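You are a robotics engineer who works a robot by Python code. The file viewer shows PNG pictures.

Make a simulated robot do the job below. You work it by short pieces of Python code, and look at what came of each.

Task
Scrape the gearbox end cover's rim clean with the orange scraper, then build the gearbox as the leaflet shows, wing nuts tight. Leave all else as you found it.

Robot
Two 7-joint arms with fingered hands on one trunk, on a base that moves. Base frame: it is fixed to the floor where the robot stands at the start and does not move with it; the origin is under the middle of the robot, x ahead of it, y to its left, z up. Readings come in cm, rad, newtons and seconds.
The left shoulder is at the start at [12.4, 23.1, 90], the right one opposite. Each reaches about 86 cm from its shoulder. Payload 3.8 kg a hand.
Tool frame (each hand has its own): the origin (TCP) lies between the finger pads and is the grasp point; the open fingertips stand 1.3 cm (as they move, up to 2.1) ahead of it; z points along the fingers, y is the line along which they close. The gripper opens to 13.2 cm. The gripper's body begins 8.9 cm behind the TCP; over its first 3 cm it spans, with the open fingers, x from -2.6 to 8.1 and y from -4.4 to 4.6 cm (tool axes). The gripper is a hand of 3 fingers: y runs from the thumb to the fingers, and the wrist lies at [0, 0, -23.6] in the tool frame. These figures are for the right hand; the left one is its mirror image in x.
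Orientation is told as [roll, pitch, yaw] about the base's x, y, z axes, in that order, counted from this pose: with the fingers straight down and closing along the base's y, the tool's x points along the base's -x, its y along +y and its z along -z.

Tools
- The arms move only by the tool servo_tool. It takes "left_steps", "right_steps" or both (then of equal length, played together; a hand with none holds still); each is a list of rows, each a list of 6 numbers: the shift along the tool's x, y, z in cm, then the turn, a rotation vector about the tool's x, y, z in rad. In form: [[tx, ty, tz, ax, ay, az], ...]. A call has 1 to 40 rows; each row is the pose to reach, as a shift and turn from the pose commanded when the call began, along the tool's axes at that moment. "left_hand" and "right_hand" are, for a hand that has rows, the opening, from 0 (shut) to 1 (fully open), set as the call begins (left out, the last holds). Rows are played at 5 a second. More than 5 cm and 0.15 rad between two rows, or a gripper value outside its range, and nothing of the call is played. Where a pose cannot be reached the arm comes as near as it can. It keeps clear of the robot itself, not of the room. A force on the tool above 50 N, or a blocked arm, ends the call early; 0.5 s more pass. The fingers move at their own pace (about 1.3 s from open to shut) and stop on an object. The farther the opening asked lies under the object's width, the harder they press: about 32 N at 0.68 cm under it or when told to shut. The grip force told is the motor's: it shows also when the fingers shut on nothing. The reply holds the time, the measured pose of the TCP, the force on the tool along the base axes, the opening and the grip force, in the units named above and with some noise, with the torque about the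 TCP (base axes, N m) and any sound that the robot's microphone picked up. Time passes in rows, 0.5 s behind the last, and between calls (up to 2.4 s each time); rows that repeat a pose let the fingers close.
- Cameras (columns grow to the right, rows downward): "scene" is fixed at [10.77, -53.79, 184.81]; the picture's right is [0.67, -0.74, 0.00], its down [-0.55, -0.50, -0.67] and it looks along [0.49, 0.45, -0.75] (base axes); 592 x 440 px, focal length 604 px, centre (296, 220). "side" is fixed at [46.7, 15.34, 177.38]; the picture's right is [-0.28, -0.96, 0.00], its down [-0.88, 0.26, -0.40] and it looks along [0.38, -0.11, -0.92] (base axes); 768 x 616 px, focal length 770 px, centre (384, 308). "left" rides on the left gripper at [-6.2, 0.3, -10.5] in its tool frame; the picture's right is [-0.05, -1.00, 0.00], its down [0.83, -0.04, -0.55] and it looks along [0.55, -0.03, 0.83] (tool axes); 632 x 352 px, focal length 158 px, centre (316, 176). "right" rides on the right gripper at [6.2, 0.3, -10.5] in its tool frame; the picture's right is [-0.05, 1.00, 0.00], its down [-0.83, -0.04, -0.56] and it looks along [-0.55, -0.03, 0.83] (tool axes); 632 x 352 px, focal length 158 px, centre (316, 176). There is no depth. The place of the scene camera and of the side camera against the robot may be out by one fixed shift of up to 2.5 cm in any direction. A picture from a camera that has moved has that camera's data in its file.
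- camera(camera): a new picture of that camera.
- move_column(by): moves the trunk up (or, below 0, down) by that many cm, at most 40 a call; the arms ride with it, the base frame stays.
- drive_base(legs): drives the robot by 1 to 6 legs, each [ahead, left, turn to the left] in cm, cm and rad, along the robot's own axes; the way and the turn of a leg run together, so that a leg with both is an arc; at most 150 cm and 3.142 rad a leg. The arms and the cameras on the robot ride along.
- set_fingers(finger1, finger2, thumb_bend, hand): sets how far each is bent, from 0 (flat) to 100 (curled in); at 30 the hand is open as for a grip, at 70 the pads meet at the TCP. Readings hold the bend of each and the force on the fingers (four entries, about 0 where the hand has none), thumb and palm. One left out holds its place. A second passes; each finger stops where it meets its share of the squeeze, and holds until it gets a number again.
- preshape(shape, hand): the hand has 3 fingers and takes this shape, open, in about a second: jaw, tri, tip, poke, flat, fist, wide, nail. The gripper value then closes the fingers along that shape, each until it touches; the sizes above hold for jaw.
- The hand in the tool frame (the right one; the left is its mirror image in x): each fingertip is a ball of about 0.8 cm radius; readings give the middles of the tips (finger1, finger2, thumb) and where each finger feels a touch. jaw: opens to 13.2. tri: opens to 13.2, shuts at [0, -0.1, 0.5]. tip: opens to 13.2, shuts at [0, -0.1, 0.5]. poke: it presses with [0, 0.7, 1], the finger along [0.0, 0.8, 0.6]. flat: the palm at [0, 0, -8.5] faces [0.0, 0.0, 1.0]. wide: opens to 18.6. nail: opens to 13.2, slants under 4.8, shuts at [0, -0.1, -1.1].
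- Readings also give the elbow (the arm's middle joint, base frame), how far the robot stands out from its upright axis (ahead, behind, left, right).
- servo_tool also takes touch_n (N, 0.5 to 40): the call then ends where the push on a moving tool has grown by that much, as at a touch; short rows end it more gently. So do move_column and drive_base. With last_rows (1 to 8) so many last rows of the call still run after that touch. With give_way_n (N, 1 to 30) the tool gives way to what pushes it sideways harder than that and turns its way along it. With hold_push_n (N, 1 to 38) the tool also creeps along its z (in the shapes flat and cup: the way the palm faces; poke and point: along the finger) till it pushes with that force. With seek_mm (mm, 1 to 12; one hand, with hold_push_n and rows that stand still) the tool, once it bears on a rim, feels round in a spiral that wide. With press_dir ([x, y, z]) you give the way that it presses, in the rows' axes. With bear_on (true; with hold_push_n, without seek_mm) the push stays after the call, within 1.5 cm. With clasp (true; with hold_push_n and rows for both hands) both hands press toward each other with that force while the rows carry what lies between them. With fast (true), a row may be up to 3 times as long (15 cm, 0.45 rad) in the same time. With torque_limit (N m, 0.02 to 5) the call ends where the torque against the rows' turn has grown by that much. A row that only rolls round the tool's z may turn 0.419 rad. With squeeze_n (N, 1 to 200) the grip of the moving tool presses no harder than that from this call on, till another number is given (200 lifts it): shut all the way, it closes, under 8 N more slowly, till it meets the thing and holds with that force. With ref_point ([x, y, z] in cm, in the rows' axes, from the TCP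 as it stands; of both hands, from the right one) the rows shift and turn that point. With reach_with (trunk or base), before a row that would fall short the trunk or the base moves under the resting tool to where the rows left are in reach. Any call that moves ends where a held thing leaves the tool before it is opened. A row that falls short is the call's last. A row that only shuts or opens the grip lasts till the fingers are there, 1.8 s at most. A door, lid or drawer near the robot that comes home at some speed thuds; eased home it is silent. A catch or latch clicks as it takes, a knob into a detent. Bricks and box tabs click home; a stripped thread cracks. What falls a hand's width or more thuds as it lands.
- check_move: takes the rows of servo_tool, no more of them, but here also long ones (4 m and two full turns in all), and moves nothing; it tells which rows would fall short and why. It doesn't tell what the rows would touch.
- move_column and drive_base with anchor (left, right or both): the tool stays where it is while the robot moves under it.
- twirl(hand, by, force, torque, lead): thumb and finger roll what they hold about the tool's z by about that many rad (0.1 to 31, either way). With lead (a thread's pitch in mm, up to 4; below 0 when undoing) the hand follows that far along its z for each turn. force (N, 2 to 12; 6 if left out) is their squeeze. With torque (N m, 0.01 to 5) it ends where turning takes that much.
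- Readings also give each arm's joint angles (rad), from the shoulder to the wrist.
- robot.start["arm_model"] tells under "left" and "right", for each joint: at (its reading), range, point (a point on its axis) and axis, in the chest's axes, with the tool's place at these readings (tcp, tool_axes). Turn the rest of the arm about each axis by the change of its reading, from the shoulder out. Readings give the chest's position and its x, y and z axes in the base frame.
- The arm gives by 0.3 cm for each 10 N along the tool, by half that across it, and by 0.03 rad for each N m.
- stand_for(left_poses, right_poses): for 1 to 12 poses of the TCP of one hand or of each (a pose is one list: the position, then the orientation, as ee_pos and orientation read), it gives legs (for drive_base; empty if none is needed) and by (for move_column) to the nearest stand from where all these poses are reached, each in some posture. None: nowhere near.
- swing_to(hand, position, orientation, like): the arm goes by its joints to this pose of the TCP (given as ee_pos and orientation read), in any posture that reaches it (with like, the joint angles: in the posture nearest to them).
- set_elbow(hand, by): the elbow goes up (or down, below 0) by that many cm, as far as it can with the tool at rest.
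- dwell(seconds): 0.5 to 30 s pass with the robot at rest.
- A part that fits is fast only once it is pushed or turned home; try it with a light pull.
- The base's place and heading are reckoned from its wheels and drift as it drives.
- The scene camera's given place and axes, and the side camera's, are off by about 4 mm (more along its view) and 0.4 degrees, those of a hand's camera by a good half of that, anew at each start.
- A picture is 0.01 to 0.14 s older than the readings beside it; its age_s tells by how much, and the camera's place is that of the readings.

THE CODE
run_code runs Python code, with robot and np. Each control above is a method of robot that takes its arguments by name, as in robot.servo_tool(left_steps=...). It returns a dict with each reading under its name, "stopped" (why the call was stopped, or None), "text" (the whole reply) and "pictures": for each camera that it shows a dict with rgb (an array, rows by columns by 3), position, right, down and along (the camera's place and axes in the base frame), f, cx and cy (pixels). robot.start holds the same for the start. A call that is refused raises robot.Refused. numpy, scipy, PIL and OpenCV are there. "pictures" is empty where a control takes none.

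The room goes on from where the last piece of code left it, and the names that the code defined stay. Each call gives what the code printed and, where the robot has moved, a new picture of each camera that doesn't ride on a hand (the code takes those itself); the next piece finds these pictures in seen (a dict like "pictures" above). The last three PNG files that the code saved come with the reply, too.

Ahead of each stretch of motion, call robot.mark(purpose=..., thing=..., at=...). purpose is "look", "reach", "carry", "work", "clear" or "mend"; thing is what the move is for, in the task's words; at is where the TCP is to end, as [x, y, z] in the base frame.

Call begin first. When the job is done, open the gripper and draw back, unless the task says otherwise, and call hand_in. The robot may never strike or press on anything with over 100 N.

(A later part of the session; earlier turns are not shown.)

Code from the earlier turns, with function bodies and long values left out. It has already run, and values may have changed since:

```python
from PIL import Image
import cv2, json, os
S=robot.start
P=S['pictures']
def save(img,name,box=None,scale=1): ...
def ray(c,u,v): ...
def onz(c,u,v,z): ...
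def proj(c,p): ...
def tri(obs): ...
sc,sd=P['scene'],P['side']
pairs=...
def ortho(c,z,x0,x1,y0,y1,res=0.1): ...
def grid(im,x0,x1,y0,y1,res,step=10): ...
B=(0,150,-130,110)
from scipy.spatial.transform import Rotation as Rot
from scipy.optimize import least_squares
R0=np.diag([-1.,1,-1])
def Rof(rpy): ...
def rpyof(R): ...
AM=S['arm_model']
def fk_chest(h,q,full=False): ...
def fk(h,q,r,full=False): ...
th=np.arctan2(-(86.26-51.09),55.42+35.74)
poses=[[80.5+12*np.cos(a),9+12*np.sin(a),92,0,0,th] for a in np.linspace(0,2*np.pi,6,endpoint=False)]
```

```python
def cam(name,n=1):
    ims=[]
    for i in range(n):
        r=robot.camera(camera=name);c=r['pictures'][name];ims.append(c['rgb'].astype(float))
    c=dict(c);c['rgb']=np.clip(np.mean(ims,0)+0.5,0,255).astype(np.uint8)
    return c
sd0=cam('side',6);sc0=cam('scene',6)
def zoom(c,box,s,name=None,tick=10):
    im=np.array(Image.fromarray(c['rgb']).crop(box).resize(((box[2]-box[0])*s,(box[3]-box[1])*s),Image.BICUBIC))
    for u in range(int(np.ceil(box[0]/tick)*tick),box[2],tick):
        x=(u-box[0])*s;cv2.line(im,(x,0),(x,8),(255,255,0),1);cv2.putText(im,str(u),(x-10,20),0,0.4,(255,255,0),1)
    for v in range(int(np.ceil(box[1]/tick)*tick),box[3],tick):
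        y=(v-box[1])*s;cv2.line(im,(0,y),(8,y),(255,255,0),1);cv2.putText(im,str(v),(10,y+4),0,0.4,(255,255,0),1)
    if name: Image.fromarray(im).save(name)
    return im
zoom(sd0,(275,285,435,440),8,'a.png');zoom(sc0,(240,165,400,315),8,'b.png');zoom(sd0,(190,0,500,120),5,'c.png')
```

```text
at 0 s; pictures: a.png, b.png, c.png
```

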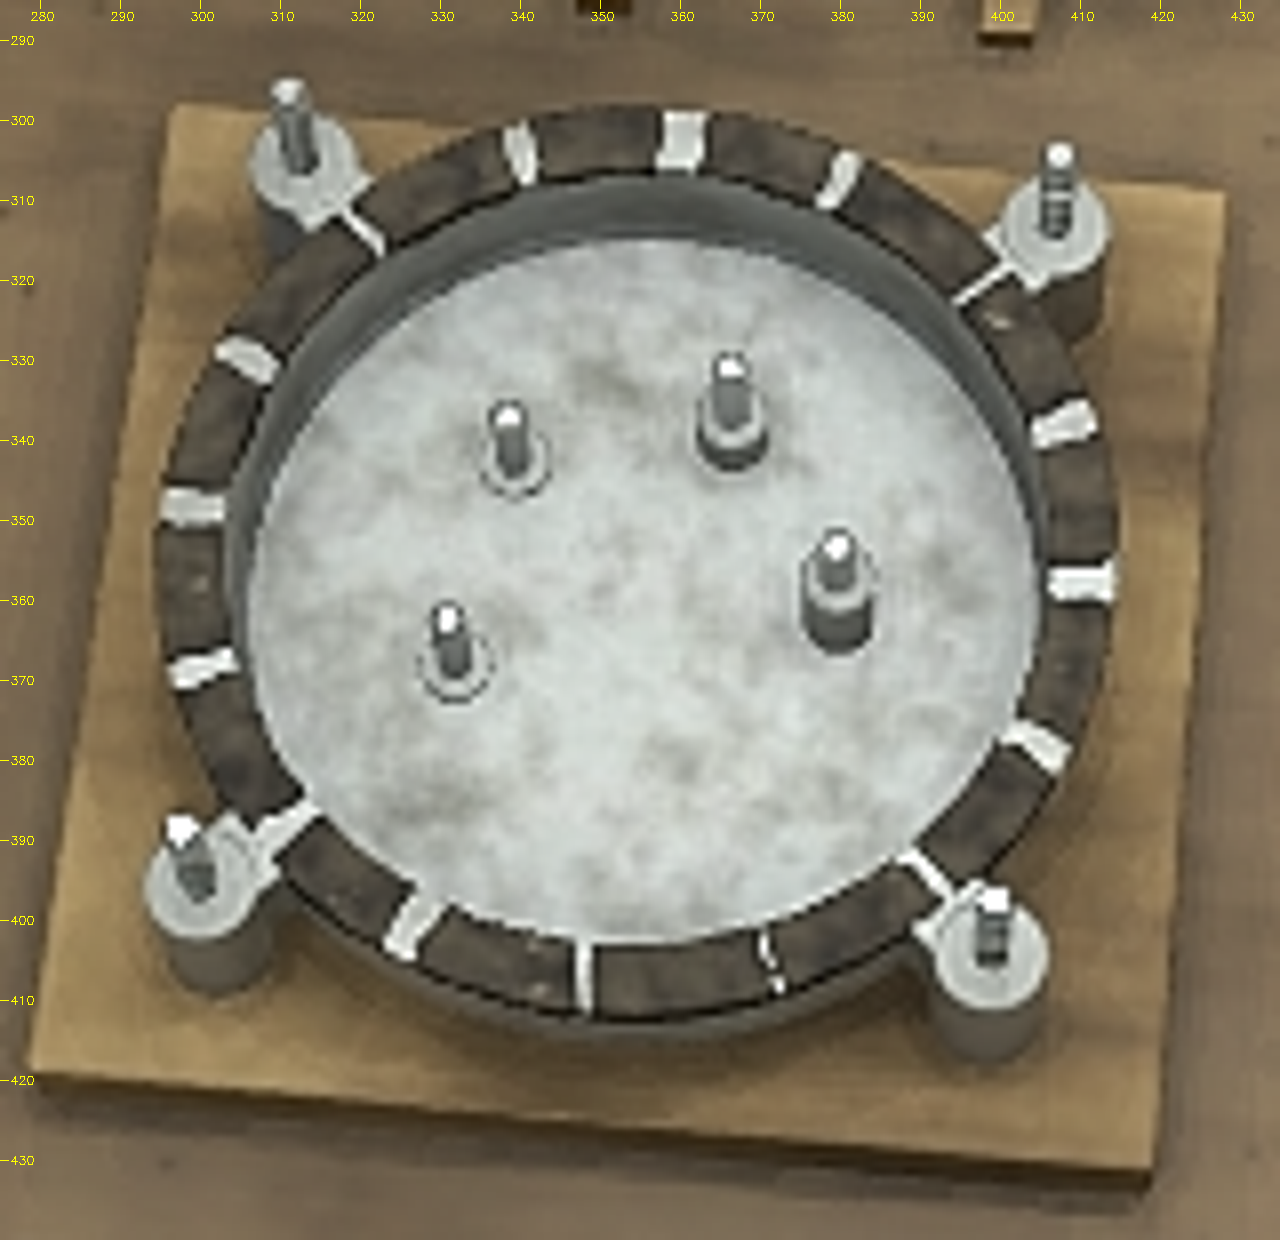

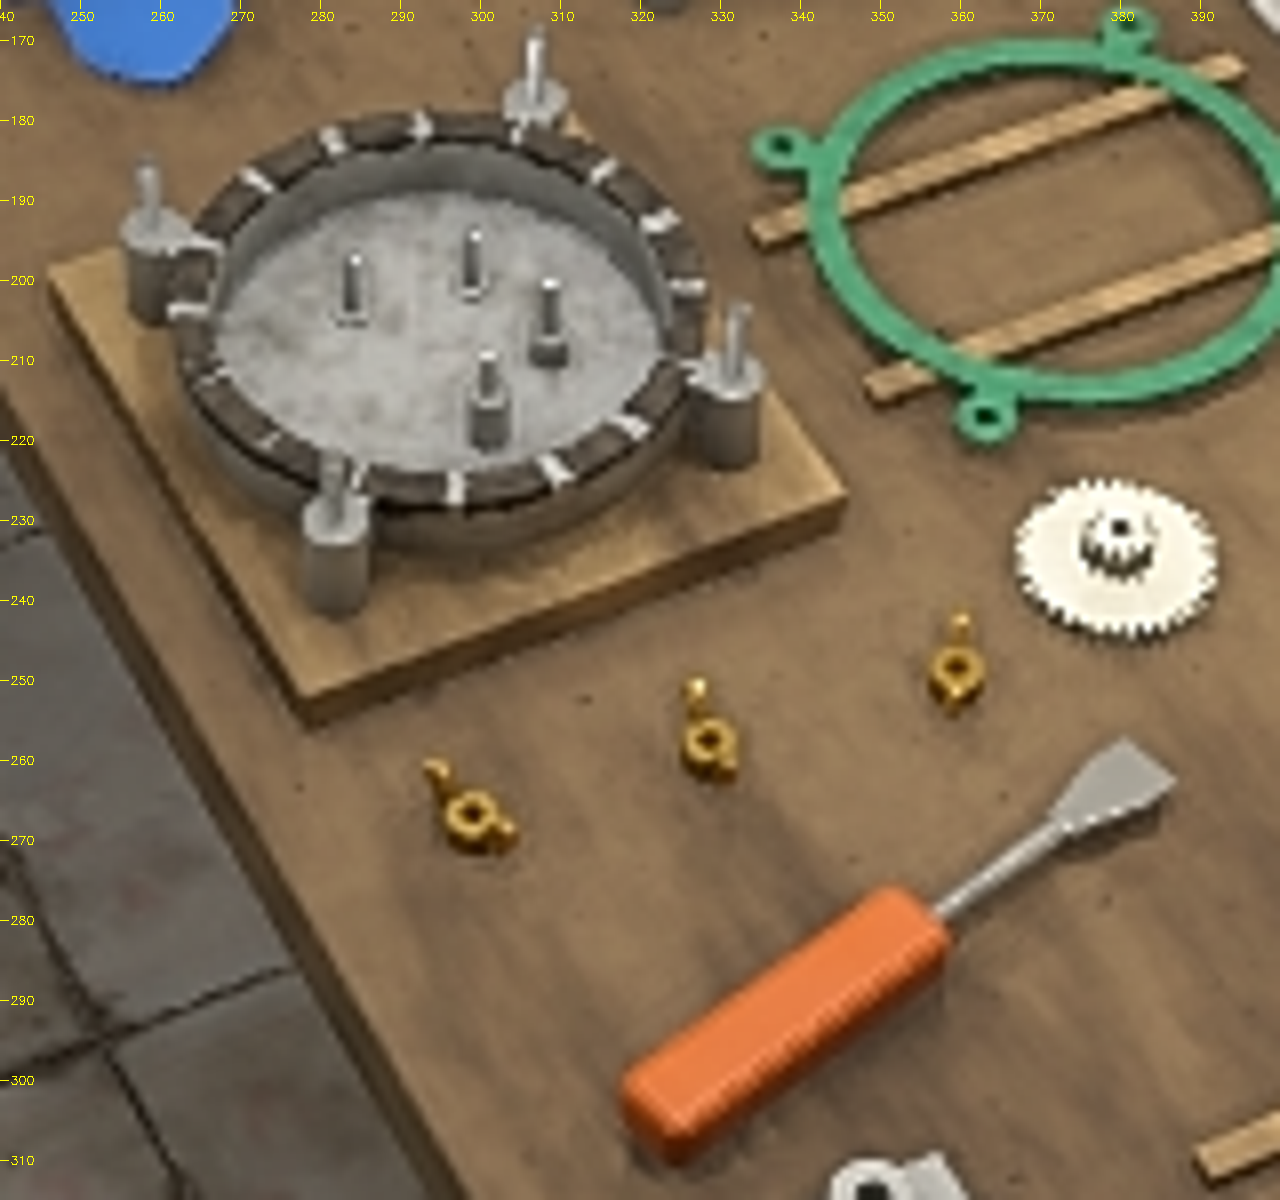

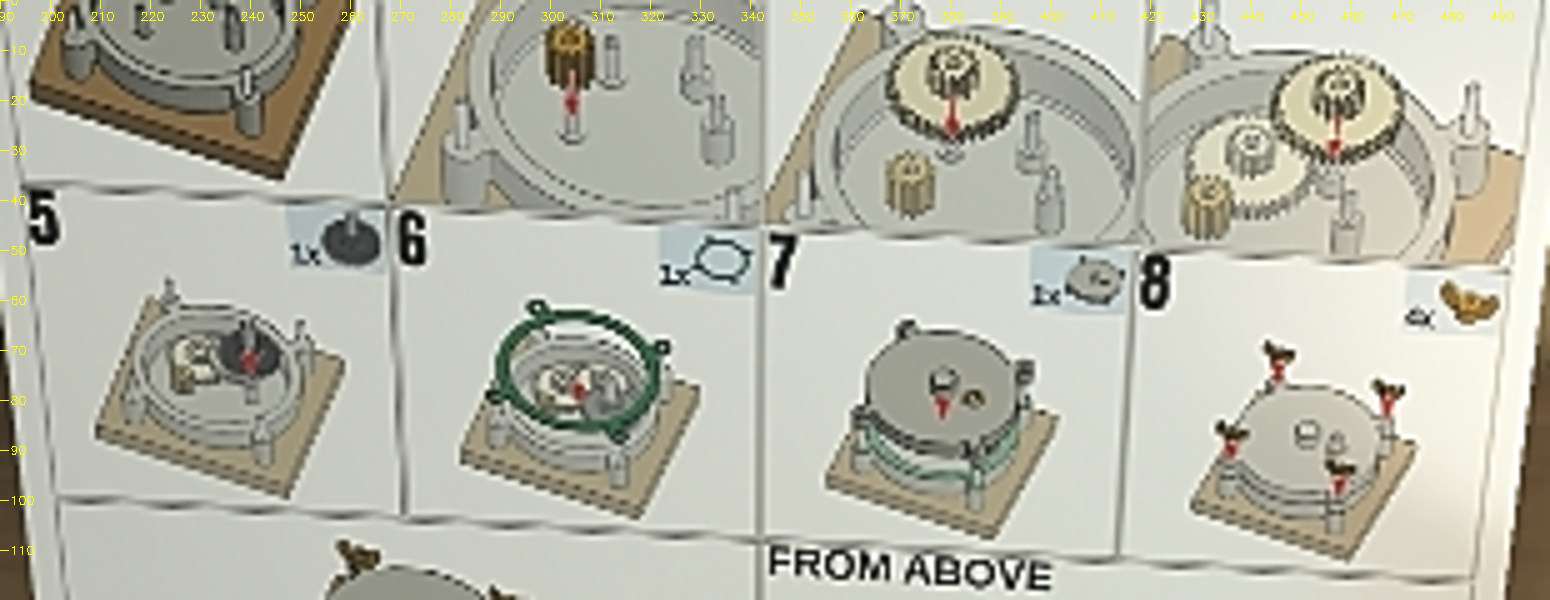

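```python
TH=th
U=np.array([np.cos(TH),np.sin(TH),0]);V=np.array([-np.sin(TH),np.cos(TH),0]);Z=np.array([0,0,1.])
def b2w(u,v,z=0): return U*u+V*v+Z*z
def w2b(p): p=np.array(p);return np.array([p@U,p@V,p[2]])
def A(x,y): return (275+x/8,285+y/8)
def Bq(x,y): return (240+x/8,165+y/8)
F={'studFL':((288,92),(537,33)),'studFR':((1060,155),(741,309)),'studNL':((180,828),(148,170)),'studNR':((994,900),(334,462)),
'lugFL':((304,165),(535,101)),'lugFR':((1056,226),(733,378)),'lugNL':((201,884),(152,229)),'lugNR':((991,955),(335,522)),
'pin1':((448,617),(355,261)),'pin2':((508,415),(475,236)),'pin3':((731,367),(550,285)),'pin4':((838,545),(487,358)),
'sh1':((456,664),(353,316)),'sh2':((516,462),(473,286)),'sh3':((732,418),(548,334)),'sh4':((838,577),(487,395)),
'bdFR':((1226,194),(848,491)),'bdNR':((1153,1165),(305,700)),'bdNL':((26,1070),(46,270)),'bdNRbot':((1148,1193),(310,730)),
'gapR':((1080,581),(553,468)),'gapL':((192,505),(333,140)),'gapF':((682,141),(657,221)),'gapN':((584,975),(212,379))}
FP={}
for k,(a,b) in F.items():
    p,e=tri([(sd0,*A(*a)),(sc0,*Bq(*b))]);FP[k]=p;print(k,p,w2b(p),e)
zoom(sd0,(490,285,580,440),8,'a.png');zoom(sc0,(305,245,400,320),12,'b.png')
```

```text
studFL [88.16 12.94 88.01] [77.59 43.8  88.01] [array([-0.1,  0.9]), array([ 0.4, -0.2])]
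studFR [83.65  1.46 88.07] [77.52 31.47 88.07] [array([-0.1,  0.8]), array([ 0.4, -0.2])]
studNL [76.8  17.51 87.75] [65.34 43.98 87.75] [array([-0.2,  1.3]), array([ 0.6, -0.3])]
studNR [72.21  6.   87.88] [65.21 31.59 87.88] [array([-0.2,  1.3]), array([ 0.6, -0.3])]
lugFL [88.09 12.92 85.31] [77.53 43.77 85.31] [array([-0.1,  0.7]), array([ 0.3, -0.2])]
lugFR [83.56  1.48 85.35] [77.43 31.46 85.35] [array([-0.1,  1. ]), array([ 0.5, -0.3])]
lugNL [76.66 17.44 85.47] [65.24 43.87 85.47] [array([-0.1,  0.7]), array([ 0.3, -0.2])]
lugNR [72.14  6.02 85.43] [65.14 31.58 85.43] [array([-0.1,  0.8]), array([ 0.4, -0.2])]
pin1 [80.01 12.64 84.93] [70.1  40.59 84.93] [array([-0.1,  0.7]), array([ 0.3, -0.2])]
pin2 [83.12 10.83 84.84] [73.65 40.02 84.84] [array([-0.1,  0.6]), array([ 0.3, -0.2])]
pin3 [82.43  7.28 85.9 ] [74.28 36.46 85.9 ] [array([-0.2,  1.2]), array([ 0.6, -0.3])]
pin4 [78.92  6.51 86.23] [71.29 34.48 86.23] [array([-0.2,  1.2]), array([ 0.6, -0.3])]
sh1 [79.97 12.67 82.67] [70.05 40.61 82.67] [array([-0.2,  1. ]), array([ 0.5, -0.3])]
sh2 [83.07 10.83 82.81] [73.6  40.   82.81] [array([-0.1,  0.8]), array([ 0.4, -0.2])]
sh3 [82.39  7.31 83.85] [74.24 36.48 83.85] [array([-0.1,  1. ]), array([ 0.5, -0.3])]
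sh4 [78.94  6.51 84.69] [71.31 34.49 84.69] [array([-0.2,  1.2]), array([ 0.6, -0.3])]
bdFR [84.64 -1.94 82.22] [79.67 28.66 82.22] [array([-0.1,  0.5]), array([ 0.2, -0.1])]
bdNR [69.02  4.23 82.13] [62.87 28.79 82.13] [array([-0.2,  1.1]), array([ 0.6, -0.3])]
bdNL [75.53 20.91 82.2 ] [62.94 46.7  82.2 ] [array([-0.1,  0.7]), array([ 0.3, -0.1])]
bdNRbot [69.03  4.23 80.72] [62.88 28.8  80.72] [array([-0. ,  0.3]), array([ 0.1, -0.1])]
gapR [77.58  2.91 85.47] [71.33 30.64 85.47] [array([-0.1,  0.9]), array([ 0.4, -0.3])]
gapL [82.78 16.09 85.47] [71.45 44.81 85.47] [array([-0.1,  0.7]), array([ 0.3, -0.2])]
gapF [86.64  6.92 85.52] [78.34 37.65 85.52] [array([-0.1,  1. ]), array([ 0.5, -0.3])]
gapN [73.6  12.12 85.48] [64.31 37.8  85.48] [array([-0.1,  0.5]), array([ 0.3, -0.1])]
at 0 s; pictures: a.png, b.png
```

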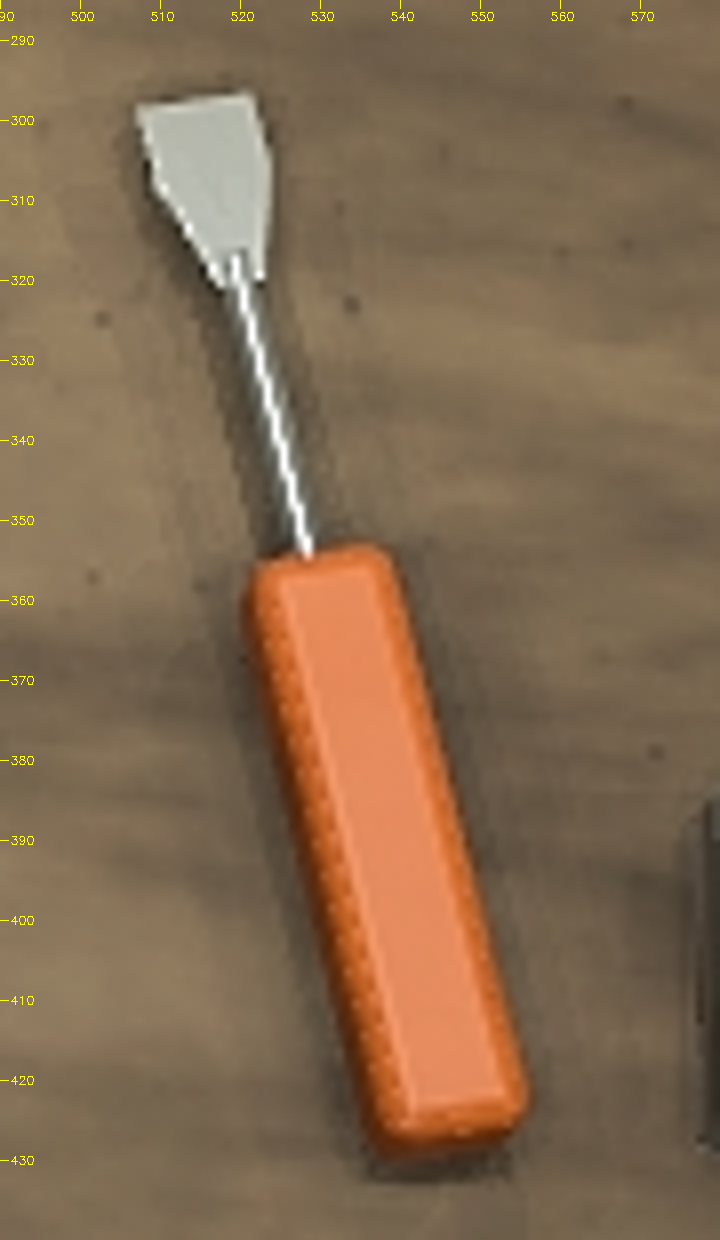

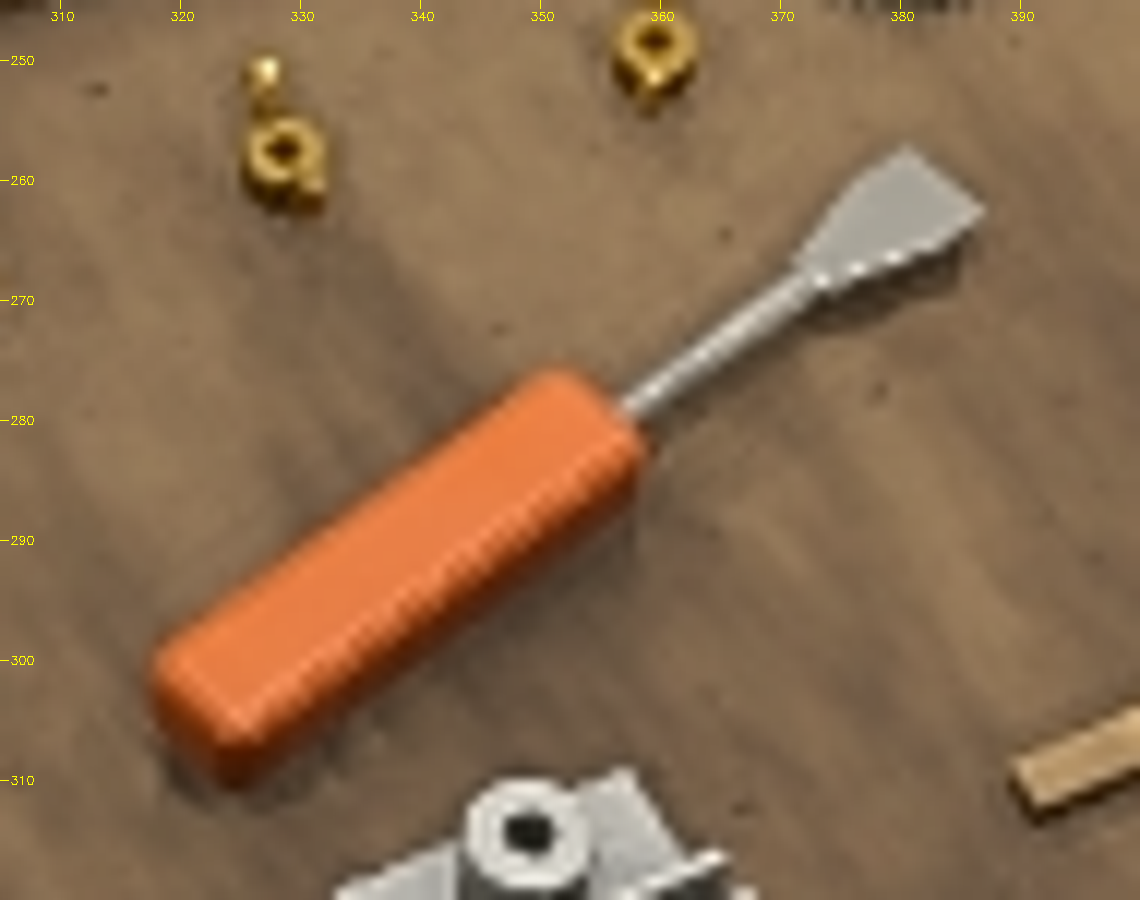

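```python
def A(x,y): return (490+x/8,285+y/8)
def Bq(x,y): return (305+x/12,245+y/12)
F={'tipL':((136,106),(906,145)),'tipR':((251,92),(988,210)),'neck':((238,275),(815,280)),'hTopFL':((279,570),(555,378)),'hTopFR':((372,558),(622,428)),'hTopNL':((415,1105),(172,672)),'hTopNR':((508,1095),(240,730)),'shank':((310,555),(624,410))}
for k,(a,b) in F.items():
    p,e=tri([(sd0,*A(*a)),(sc0,*Bq(*b))]);FP[k]=p;print(k,p,w2b(p),e)
for by in [0]:
    r=robot.check_move(right_steps=[[0,0,-20,0,0,0]]);print(r['text'])
    r=robot.check_move(right_steps=[[-30,0,0,0,0,0],[-45,0,5,0,0,0],[-55,0,5,0,0,0]]);print(r['text'])
```

```text
tipL [ 83.32 -12.79  81.66] [82.34 18.06 81.66] [array([-0.2,  1.2]), array([ 0.6, -0.4])]
tipR [ 83.05 -14.78  81.69] [82.8  16.11 81.69] [array([-0.1,  0.9]), array([ 0.4, -0.3])]
neck [ 79.91 -13.39  81.53] [79.37 16.27 81.53] [array([-0.2,  1.5]), array([ 0.8, -0.5])]
hTopFL [ 74.37 -11.84  82.76] [73.65 15.72 82.76] [array([-0.3,  1.7]), array([ 0.9, -0.5])]
hTopFR [ 74.19 -13.38  82.84] [74.03 14.22 82.84] [array([-0.2,  1.1]), array([ 0.6, -0.4])]
hTopNL [ 65.41 -10.82  82.5 ] [64.92 13.45 82.5 ] [array([-0.3,  2. ]), array([ 1.1, -0.6])]
hTopNR [ 65.25 -12.36  82.41] [65.32 11.96 82.41] [array([-0.2,  1.3]), array([ 0.7, -0.4])]
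shank [ 74.92 -12.77  81.93] [74.5  15.06 81.93] [array([-0. ,  0.1]), array([ 0., -0.])]
right hand would fall short: row 1 (row 1: joint 1, 6 at its end (1 is at the shoulder); short by 17.9 cm and 0.0 rad; the last pose is in reach with the trunk moved by 15.0 cm; with reach_with the robot looks for a place from which the rows are in reach)
right fingertips at the last pose, as now bent (base frame): [[32.4, -8.5, 117.2], [34.8, -8.5, 117.2], [33.6, -23.4, 117.3]]
right hand would fall short: row 2, 3 (row 2: joint 6 at its end (1 is at the shoulder); short by 12.6 cm and 0.0 rad; no clear posture reaches the last pose from here; it does with the base 30.0 cm ahead and 0.0 to the left; with reach_with the robot looks for a place from which the rows are in reach)
right fingertips at the last pose, as now bent (base frame): [[87.4, -8.5, 92.2], [89.8, -8.5, 92.2], [88.6, -23.4, 92.3]]
at 0 s; pictures: scene, side
```

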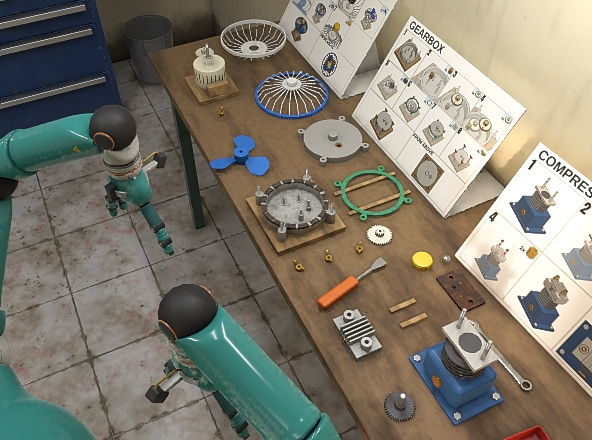

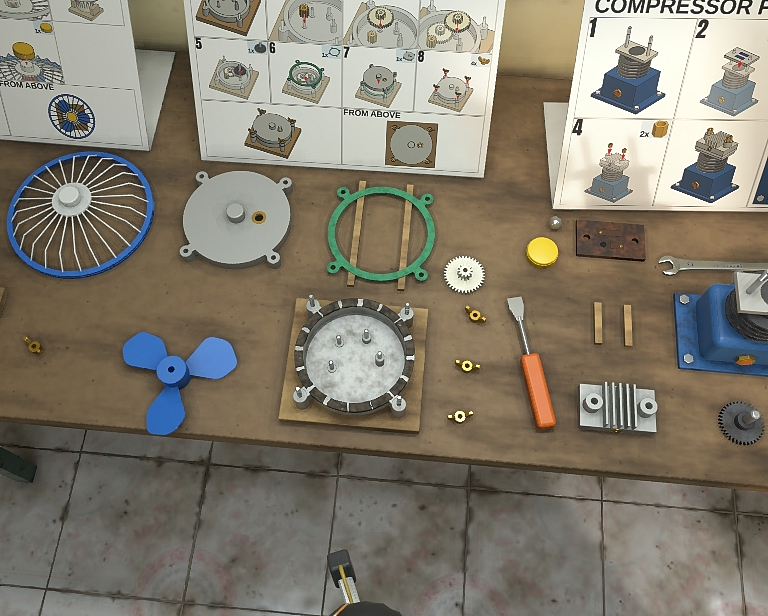

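```python
last=S
def show(r,hands=('left','right'),extra=()):
    global last
    if 'right_ee_pos' in r: last=r
    print('t',r.get('time'),'stopped:',r.get('stopped'))
    for h in hands:
        print(h,'pos',np.array(r[h+'_ee_pos']),'rpy',np.array2string(np.array(r[h+'_orientation']),precision=3),'F',r[h+'_contact_force'],'T',r[h+'_torque'],'open',r[h+'_opening'],'grip',r[h+'_finger_force'],'q',np.array(r[h+'_joint angles']))
    known=('left_','right_','time','trunk','robot x','stands','chest')
    for l in r['text'].split('\n'):
        if l.strip() and (not l.startswith(known) or any(e in l for e in extra)): print('  |',l)
robot.mark(purpose='reach',thing='orange scraper',at=[33.6,-15.9,122])
r=robot.move_column(by=24)
print(r['text']);last=r
```

```text
time: 4.1
left_ee_pos: [47.64, 17.45, 123.7]
left_orientation: [-0.004, -0.001, 0.004]
left_contact_force: [0.5, 0.7, 0.4]
left_torque: [0.03, 0.0, 0.0]
left_opening: 13.17
left_finger_force: 0.0
left_shape: jaw
left_bend: [30.0, 30.0, 30.0]
left_finger forces: [0.0, 0.1, 0.0, 0.0, 0.1, 0.0]
left_fingertips: [[-1.09, 7.34, 0.47], [1.18, 7.38, 0.46], [0.0, -7.49, 0.42]]
left_joint angles: [2.513, 1.073, -1.4, 1.314, -1.031, 2.009, -0.661]
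left_elbow: [29.51, 36.79, 133.22]
right_ee_pos: [33.5, -15.97, 121.66]
right_orientation: [-0.001, 0.002, 0.001]
right_contact_force: [0.1, -0.7, 0.4]
right_torque: [-0.02, 0.0, -0.01]
right_opening: 13.19
right_finger_force: 0.1
right_shape: jaw
right_bend: [30.0, 30.0, 30.0]
right_finger forces: [0.0, 0.0, 0.0, 0.0, 0.1, 0.1]
right_fingertips: [[1.19, 7.38, 0.55], [-1.27, 7.42, 0.49], [-0.01, -7.51, 0.41]]
right_joint angles: [2.388, 1.222, -1.023, 1.866, 2.321, -2.012, -0.136]
right_elbow: [27.92, -41.31, 130.9]
trunk travel left (down, up): [-41.9, 6.3]
robot x, y, heading: [-0.02, -0.2, 0.003]
stands out: [56.4, 28.0, 43.4, 48.4]
chest position: [2.47, 0.02, 112.14]
chest axes: [[0.9334, 0.0, -0.3589], [0.0, 1.0, 0.0], [0.3589, 0.0, 0.9334]]
at 4 s; pictures: scene, side
```

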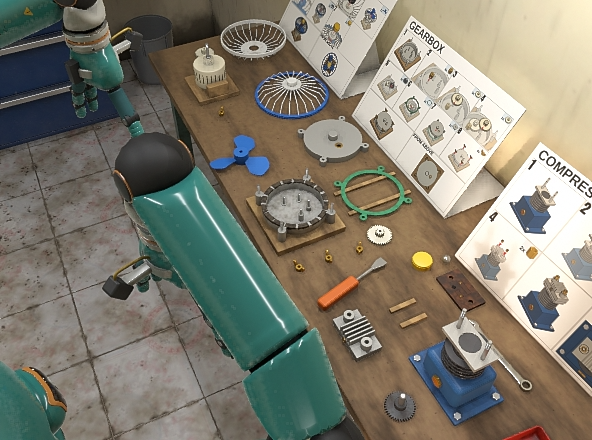

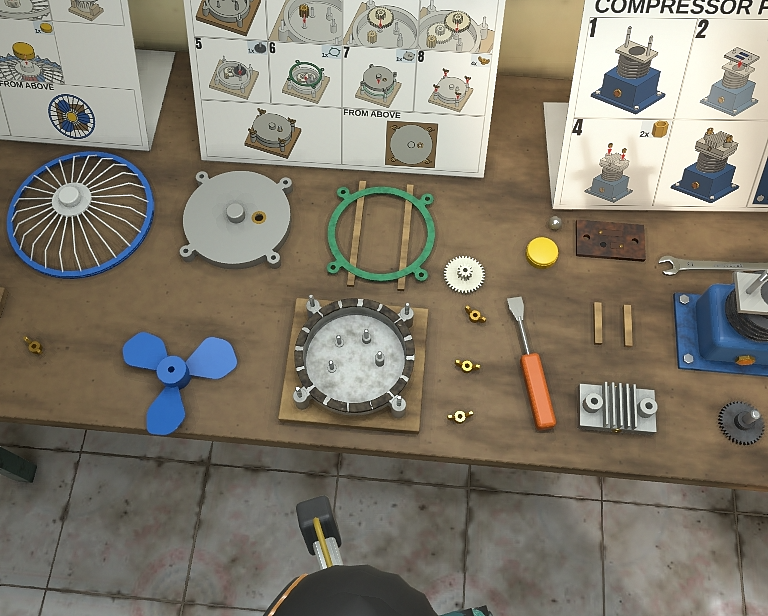

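```python
cR1=cam('right',4)
save(cR1['rgb'][::-1,::-1].copy(),'a.png',(230,0,632,220),4)
save(cR1['rgb'][::-1,::-1].copy(),'b.png',(0,0,400,220),4)
for h in('left','right'):
    p,R,pts=fk(h,last[h+'_joint angles'],last,True);print(p,rpyof(R));print(pts)
def ik(h,p,R,r,q0,wreg=0.02):
    rg=np.array(AM[h]['range'])
    def f(q):
        pp,RR=fk(h,q,r)
        return np.r_[pp-p,30*Rot.from_matrix(RR@R.T).as_rotvec(),wreg*(q-q0)]
    s=least_squares(f,np.clip(q0,rg[:,0]+1e-3,rg[:,1]-1e-3),bounds=(rg[:,0],rg[:,1]))
    return s.x,np.linalg.norm(s.fun[:6])
q=np.array(last['right_joint angles'])
for x in (25,35,45,55,60,65):
  for y in (-30,-10,10):
    qq,e=ik('right',np.array([x,y,86]),Rof([0,0,0]),last,q);print(x,y,qq,round(e,2))
```

```text
[ 47.53  17.43 123.58] [-0. -0.  0.]
[[  4.34  17.41 111.42]
 [  6.73  23.23 114.28]
 [ 13.16  28.02 119.68]
 [ 29.36  36.64 133.14]
 [ 36.26  31.92 138.58]
 [ 47.5   17.48 147.22]
 [ 47.5   17.46 141.72]]
[ 33.46 -15.86 121.66] [-0.  0.  0.]
[[  4.34 -17.37 111.42]
 [  6.85 -23.23 114.07]
 [ 12.86 -29.33 118.56]
 [ 27.83 -41.37 130.77]
 [ 31.03 -33.98 136.66]
 [ 33.52 -15.85 145.29]
 [ 33.5  -15.85 139.79]]
25 -30 [-1.15  1.97  1.26  2.51  1.53 -1.17 -0.46] 1.42
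25 -10 [ 1.27  0.69 -0.9   2.51  1.38 -2.01  0.36] 1.41
25 10 [ 1.98  0.29 -1.43  2.02  1.53 -1.44  0.58] 0.0
35 -30 [ 1.67  1.69 -1.48  2.37  1.56 -1.24 -0.51] 0.0
35 -10 [ 1.74  1.   -1.35  2.28  1.5  -1.46  0.1 ] 0.0
35 10 [ 1.97  0.38 -1.44  1.78  1.58 -1.42  0.24] 0.0
45 -30 [ 1.67  1.48 -1.42  2.    1.63 -1.31 -0.68] 0.0
45 -10 [ 1.79  0.95 -1.39  1.92  1.57 -1.42 -0.21] 0.0
45 10 [ 1.98  0.37 -1.47  1.43  1.64 -1.4  -0.1 ] 0.0
55 -30 [ 1.71  1.25 -1.41  1.55  1.67 -1.38 -0.9 ] 0.0
55 -10 [ 1.84  0.82 -1.43  1.47  1.63 -1.42 -0.53] 0.0
55 10 [ 2.    0.23 -1.5   0.89  1.73 -1.42 -0.51] 0.0
60 -30 [ 1.74  1.11 -1.42  1.27  1.69 -1.4  -1.03] 0.0
60 -10 [ 1.87  0.71 -1.46  1.19  1.67 -1.42 -0.71] 0.0
60 10 [ 2.02 -0.06 -1.57  0.19  1.84 -1.48 -0.91] 0.34
65 -30 [ 1.78  0.93 -1.45  0.9   1.72 -1.43 -1.22] 0.0
65 -10 [ 1.9   0.54 -1.49  0.78  1.72 -1.44 -0.94] 0.0
65 10 [ 2.01 -0.02 -1.59  0.19  1.85 -1.41 -0.95] 3.7
at 4 s; pictures: a.png, b.png
```

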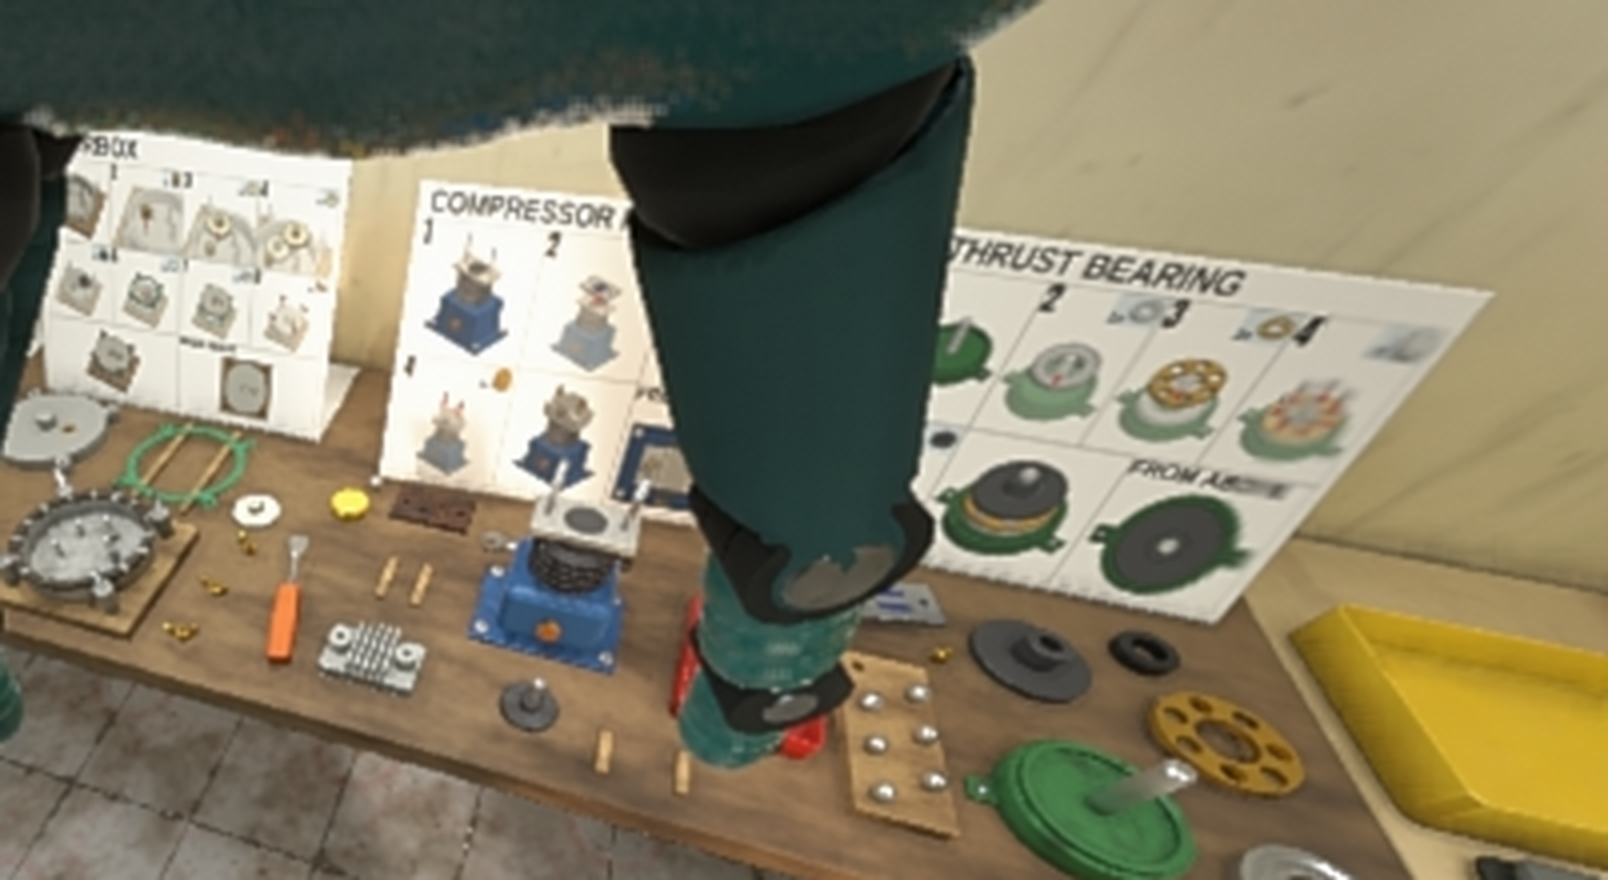

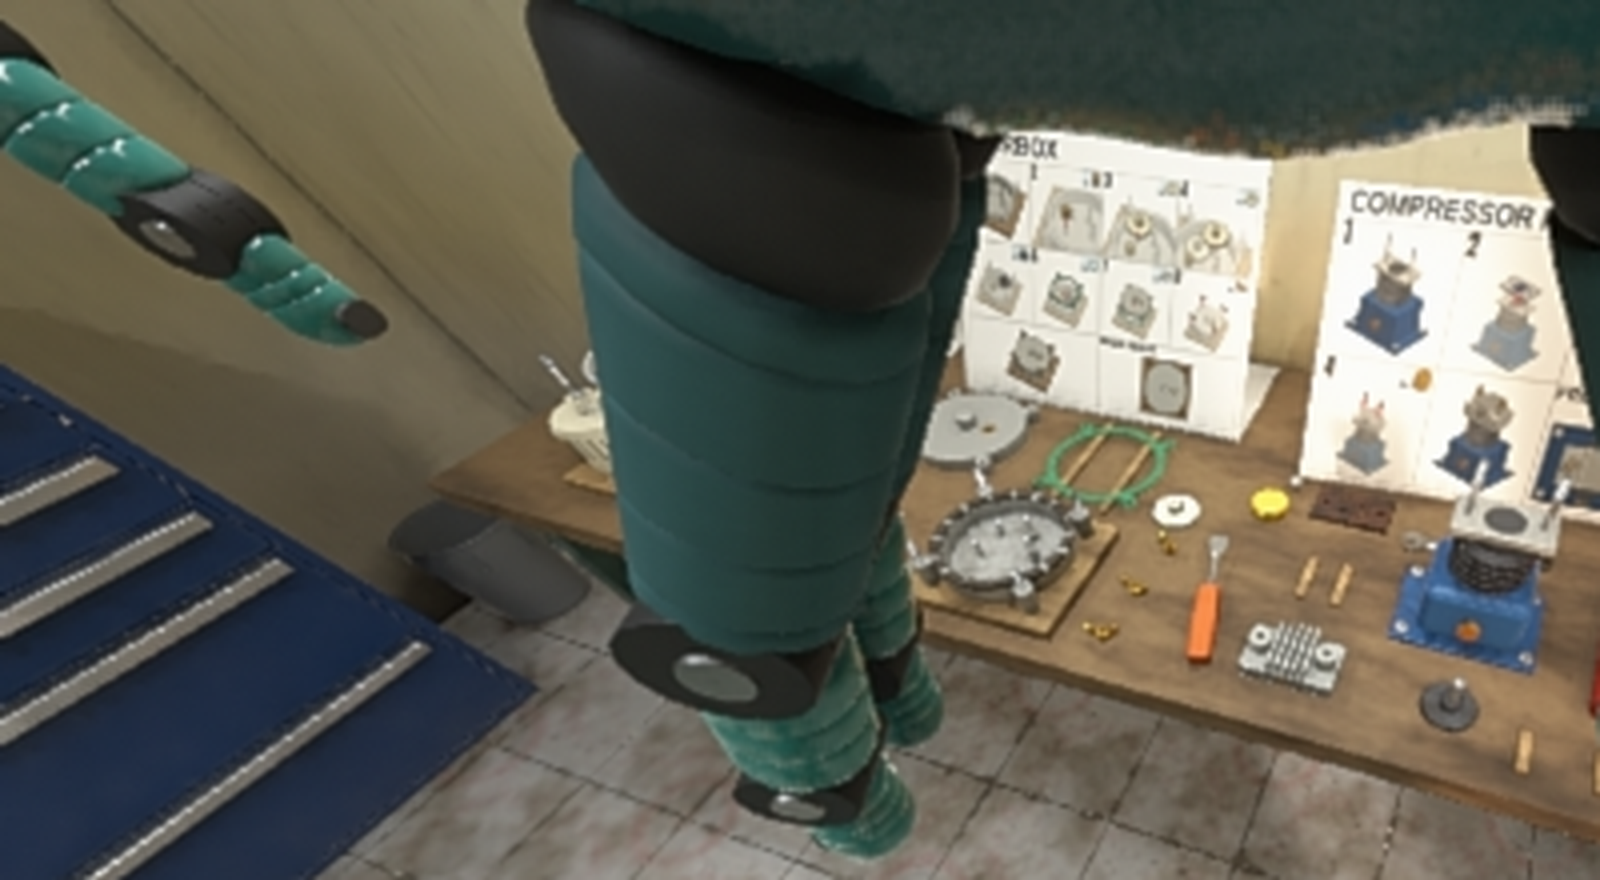

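```python
def leg_to(u,v,hd,r=None):
    r=r or last
    x,y,h=r['robot x, y, heading'];t=hd-h
    d=b2w(u,v)[:2]-[x,y];d=np.array([[np.cos(h),np.sin(h)],[-np.sin(h),np.cos(h)]])@d
    if abs(t)>1e-4:
        M=np.array([[np.sin(t)/t,-(1-np.cos(t))/t],[(1-np.cos(t))/t,np.sin(t)/t]]);d=np.linalg.solve(M,d)
    return [float(d[0]),float(d[1]),float(t)]
print(w2b(onz(sc0,197,228,0)))
lg=leg_to(29,47,TH);print(lg)
robot.mark(purpose='reach',thing='orange scraper',at=list(b2w(29+33.5,47-16,121.7)))
r=robot.drive_base(legs=[lg]);show(r,extra=('robot x','stands','chest'))
print(w2b(np.r_[r['robot x, y, heading'][:2],0]))
```

```text
[ 65.47 114.99   0.  ]
[37.37290933492045, 41.27797030526214, -0.3712098896737713]
t 8.4 stopped: None
left pos [ 93.87  32.78 123.75] rpy [-0.003 -0.004 -0.368] F [-0.5, -0.5, 0.2] T [-0.01, -0.03, 0.0] open 13.17 grip 0.1 q [ 2.52  1.07 -1.4   1.31 -1.03  2.01 -0.66]
right pos [ 68.68   6.67 121.66] rpy [-0.001  0.002 -0.368] F [0.1, -0.1, -0.8] T [0.0, -0.04, 0.0] open 13.19 grip 0.1 q [ 2.39  1.22 -1.02  1.87  2.32 -2.01 -0.14]
  | robot x, y, heading: [43.33, 33.44, -0.368]
  | stands out: [56.2, 28.0, 43.4, 48.5]
  | chest position: [45.64, 32.58, 112.16]
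  | chest axes: [[0.8708, -0.3365, -0.3584], [0.3606, 0.9327, 0.0003], [0.3342, -0.1295, 0.9336]]
[28.39 46.8   0.  ]
at 8 s; pictures: scene, side
```

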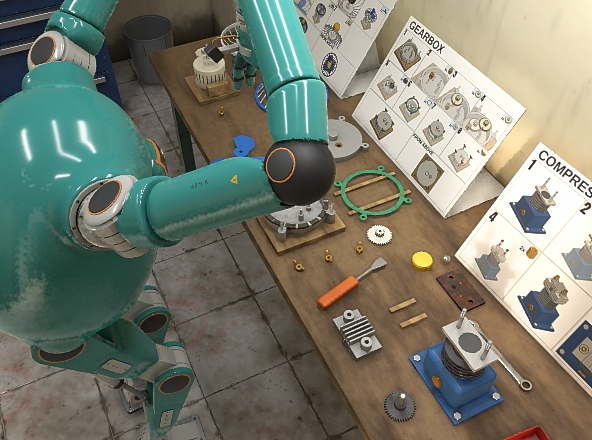

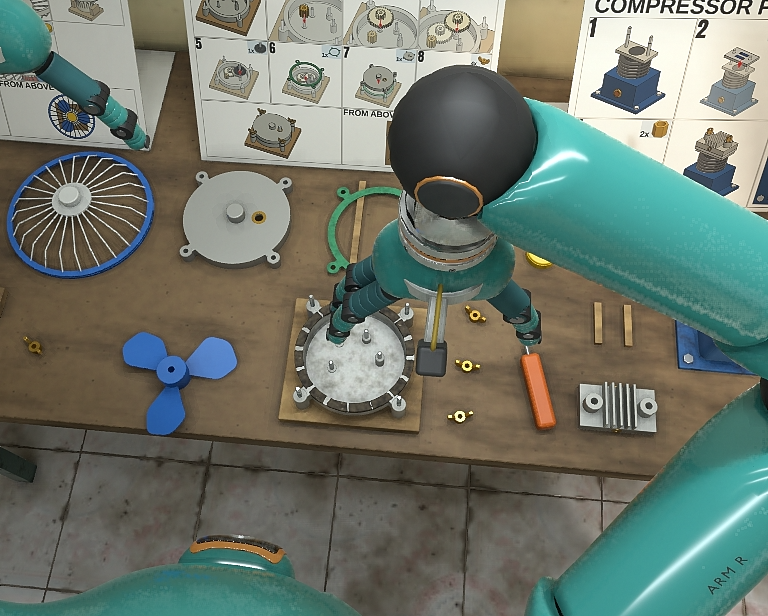

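```python
cR2=cam('right',4);cL2=cam('left',4)
save(cR2['rgb'][::-1,::-1].copy(),'a.png',None,3)
save(cL2['rgb'],'b.png',None,3)
```

```text
at 8 s; pictures: a.png, b.png
```

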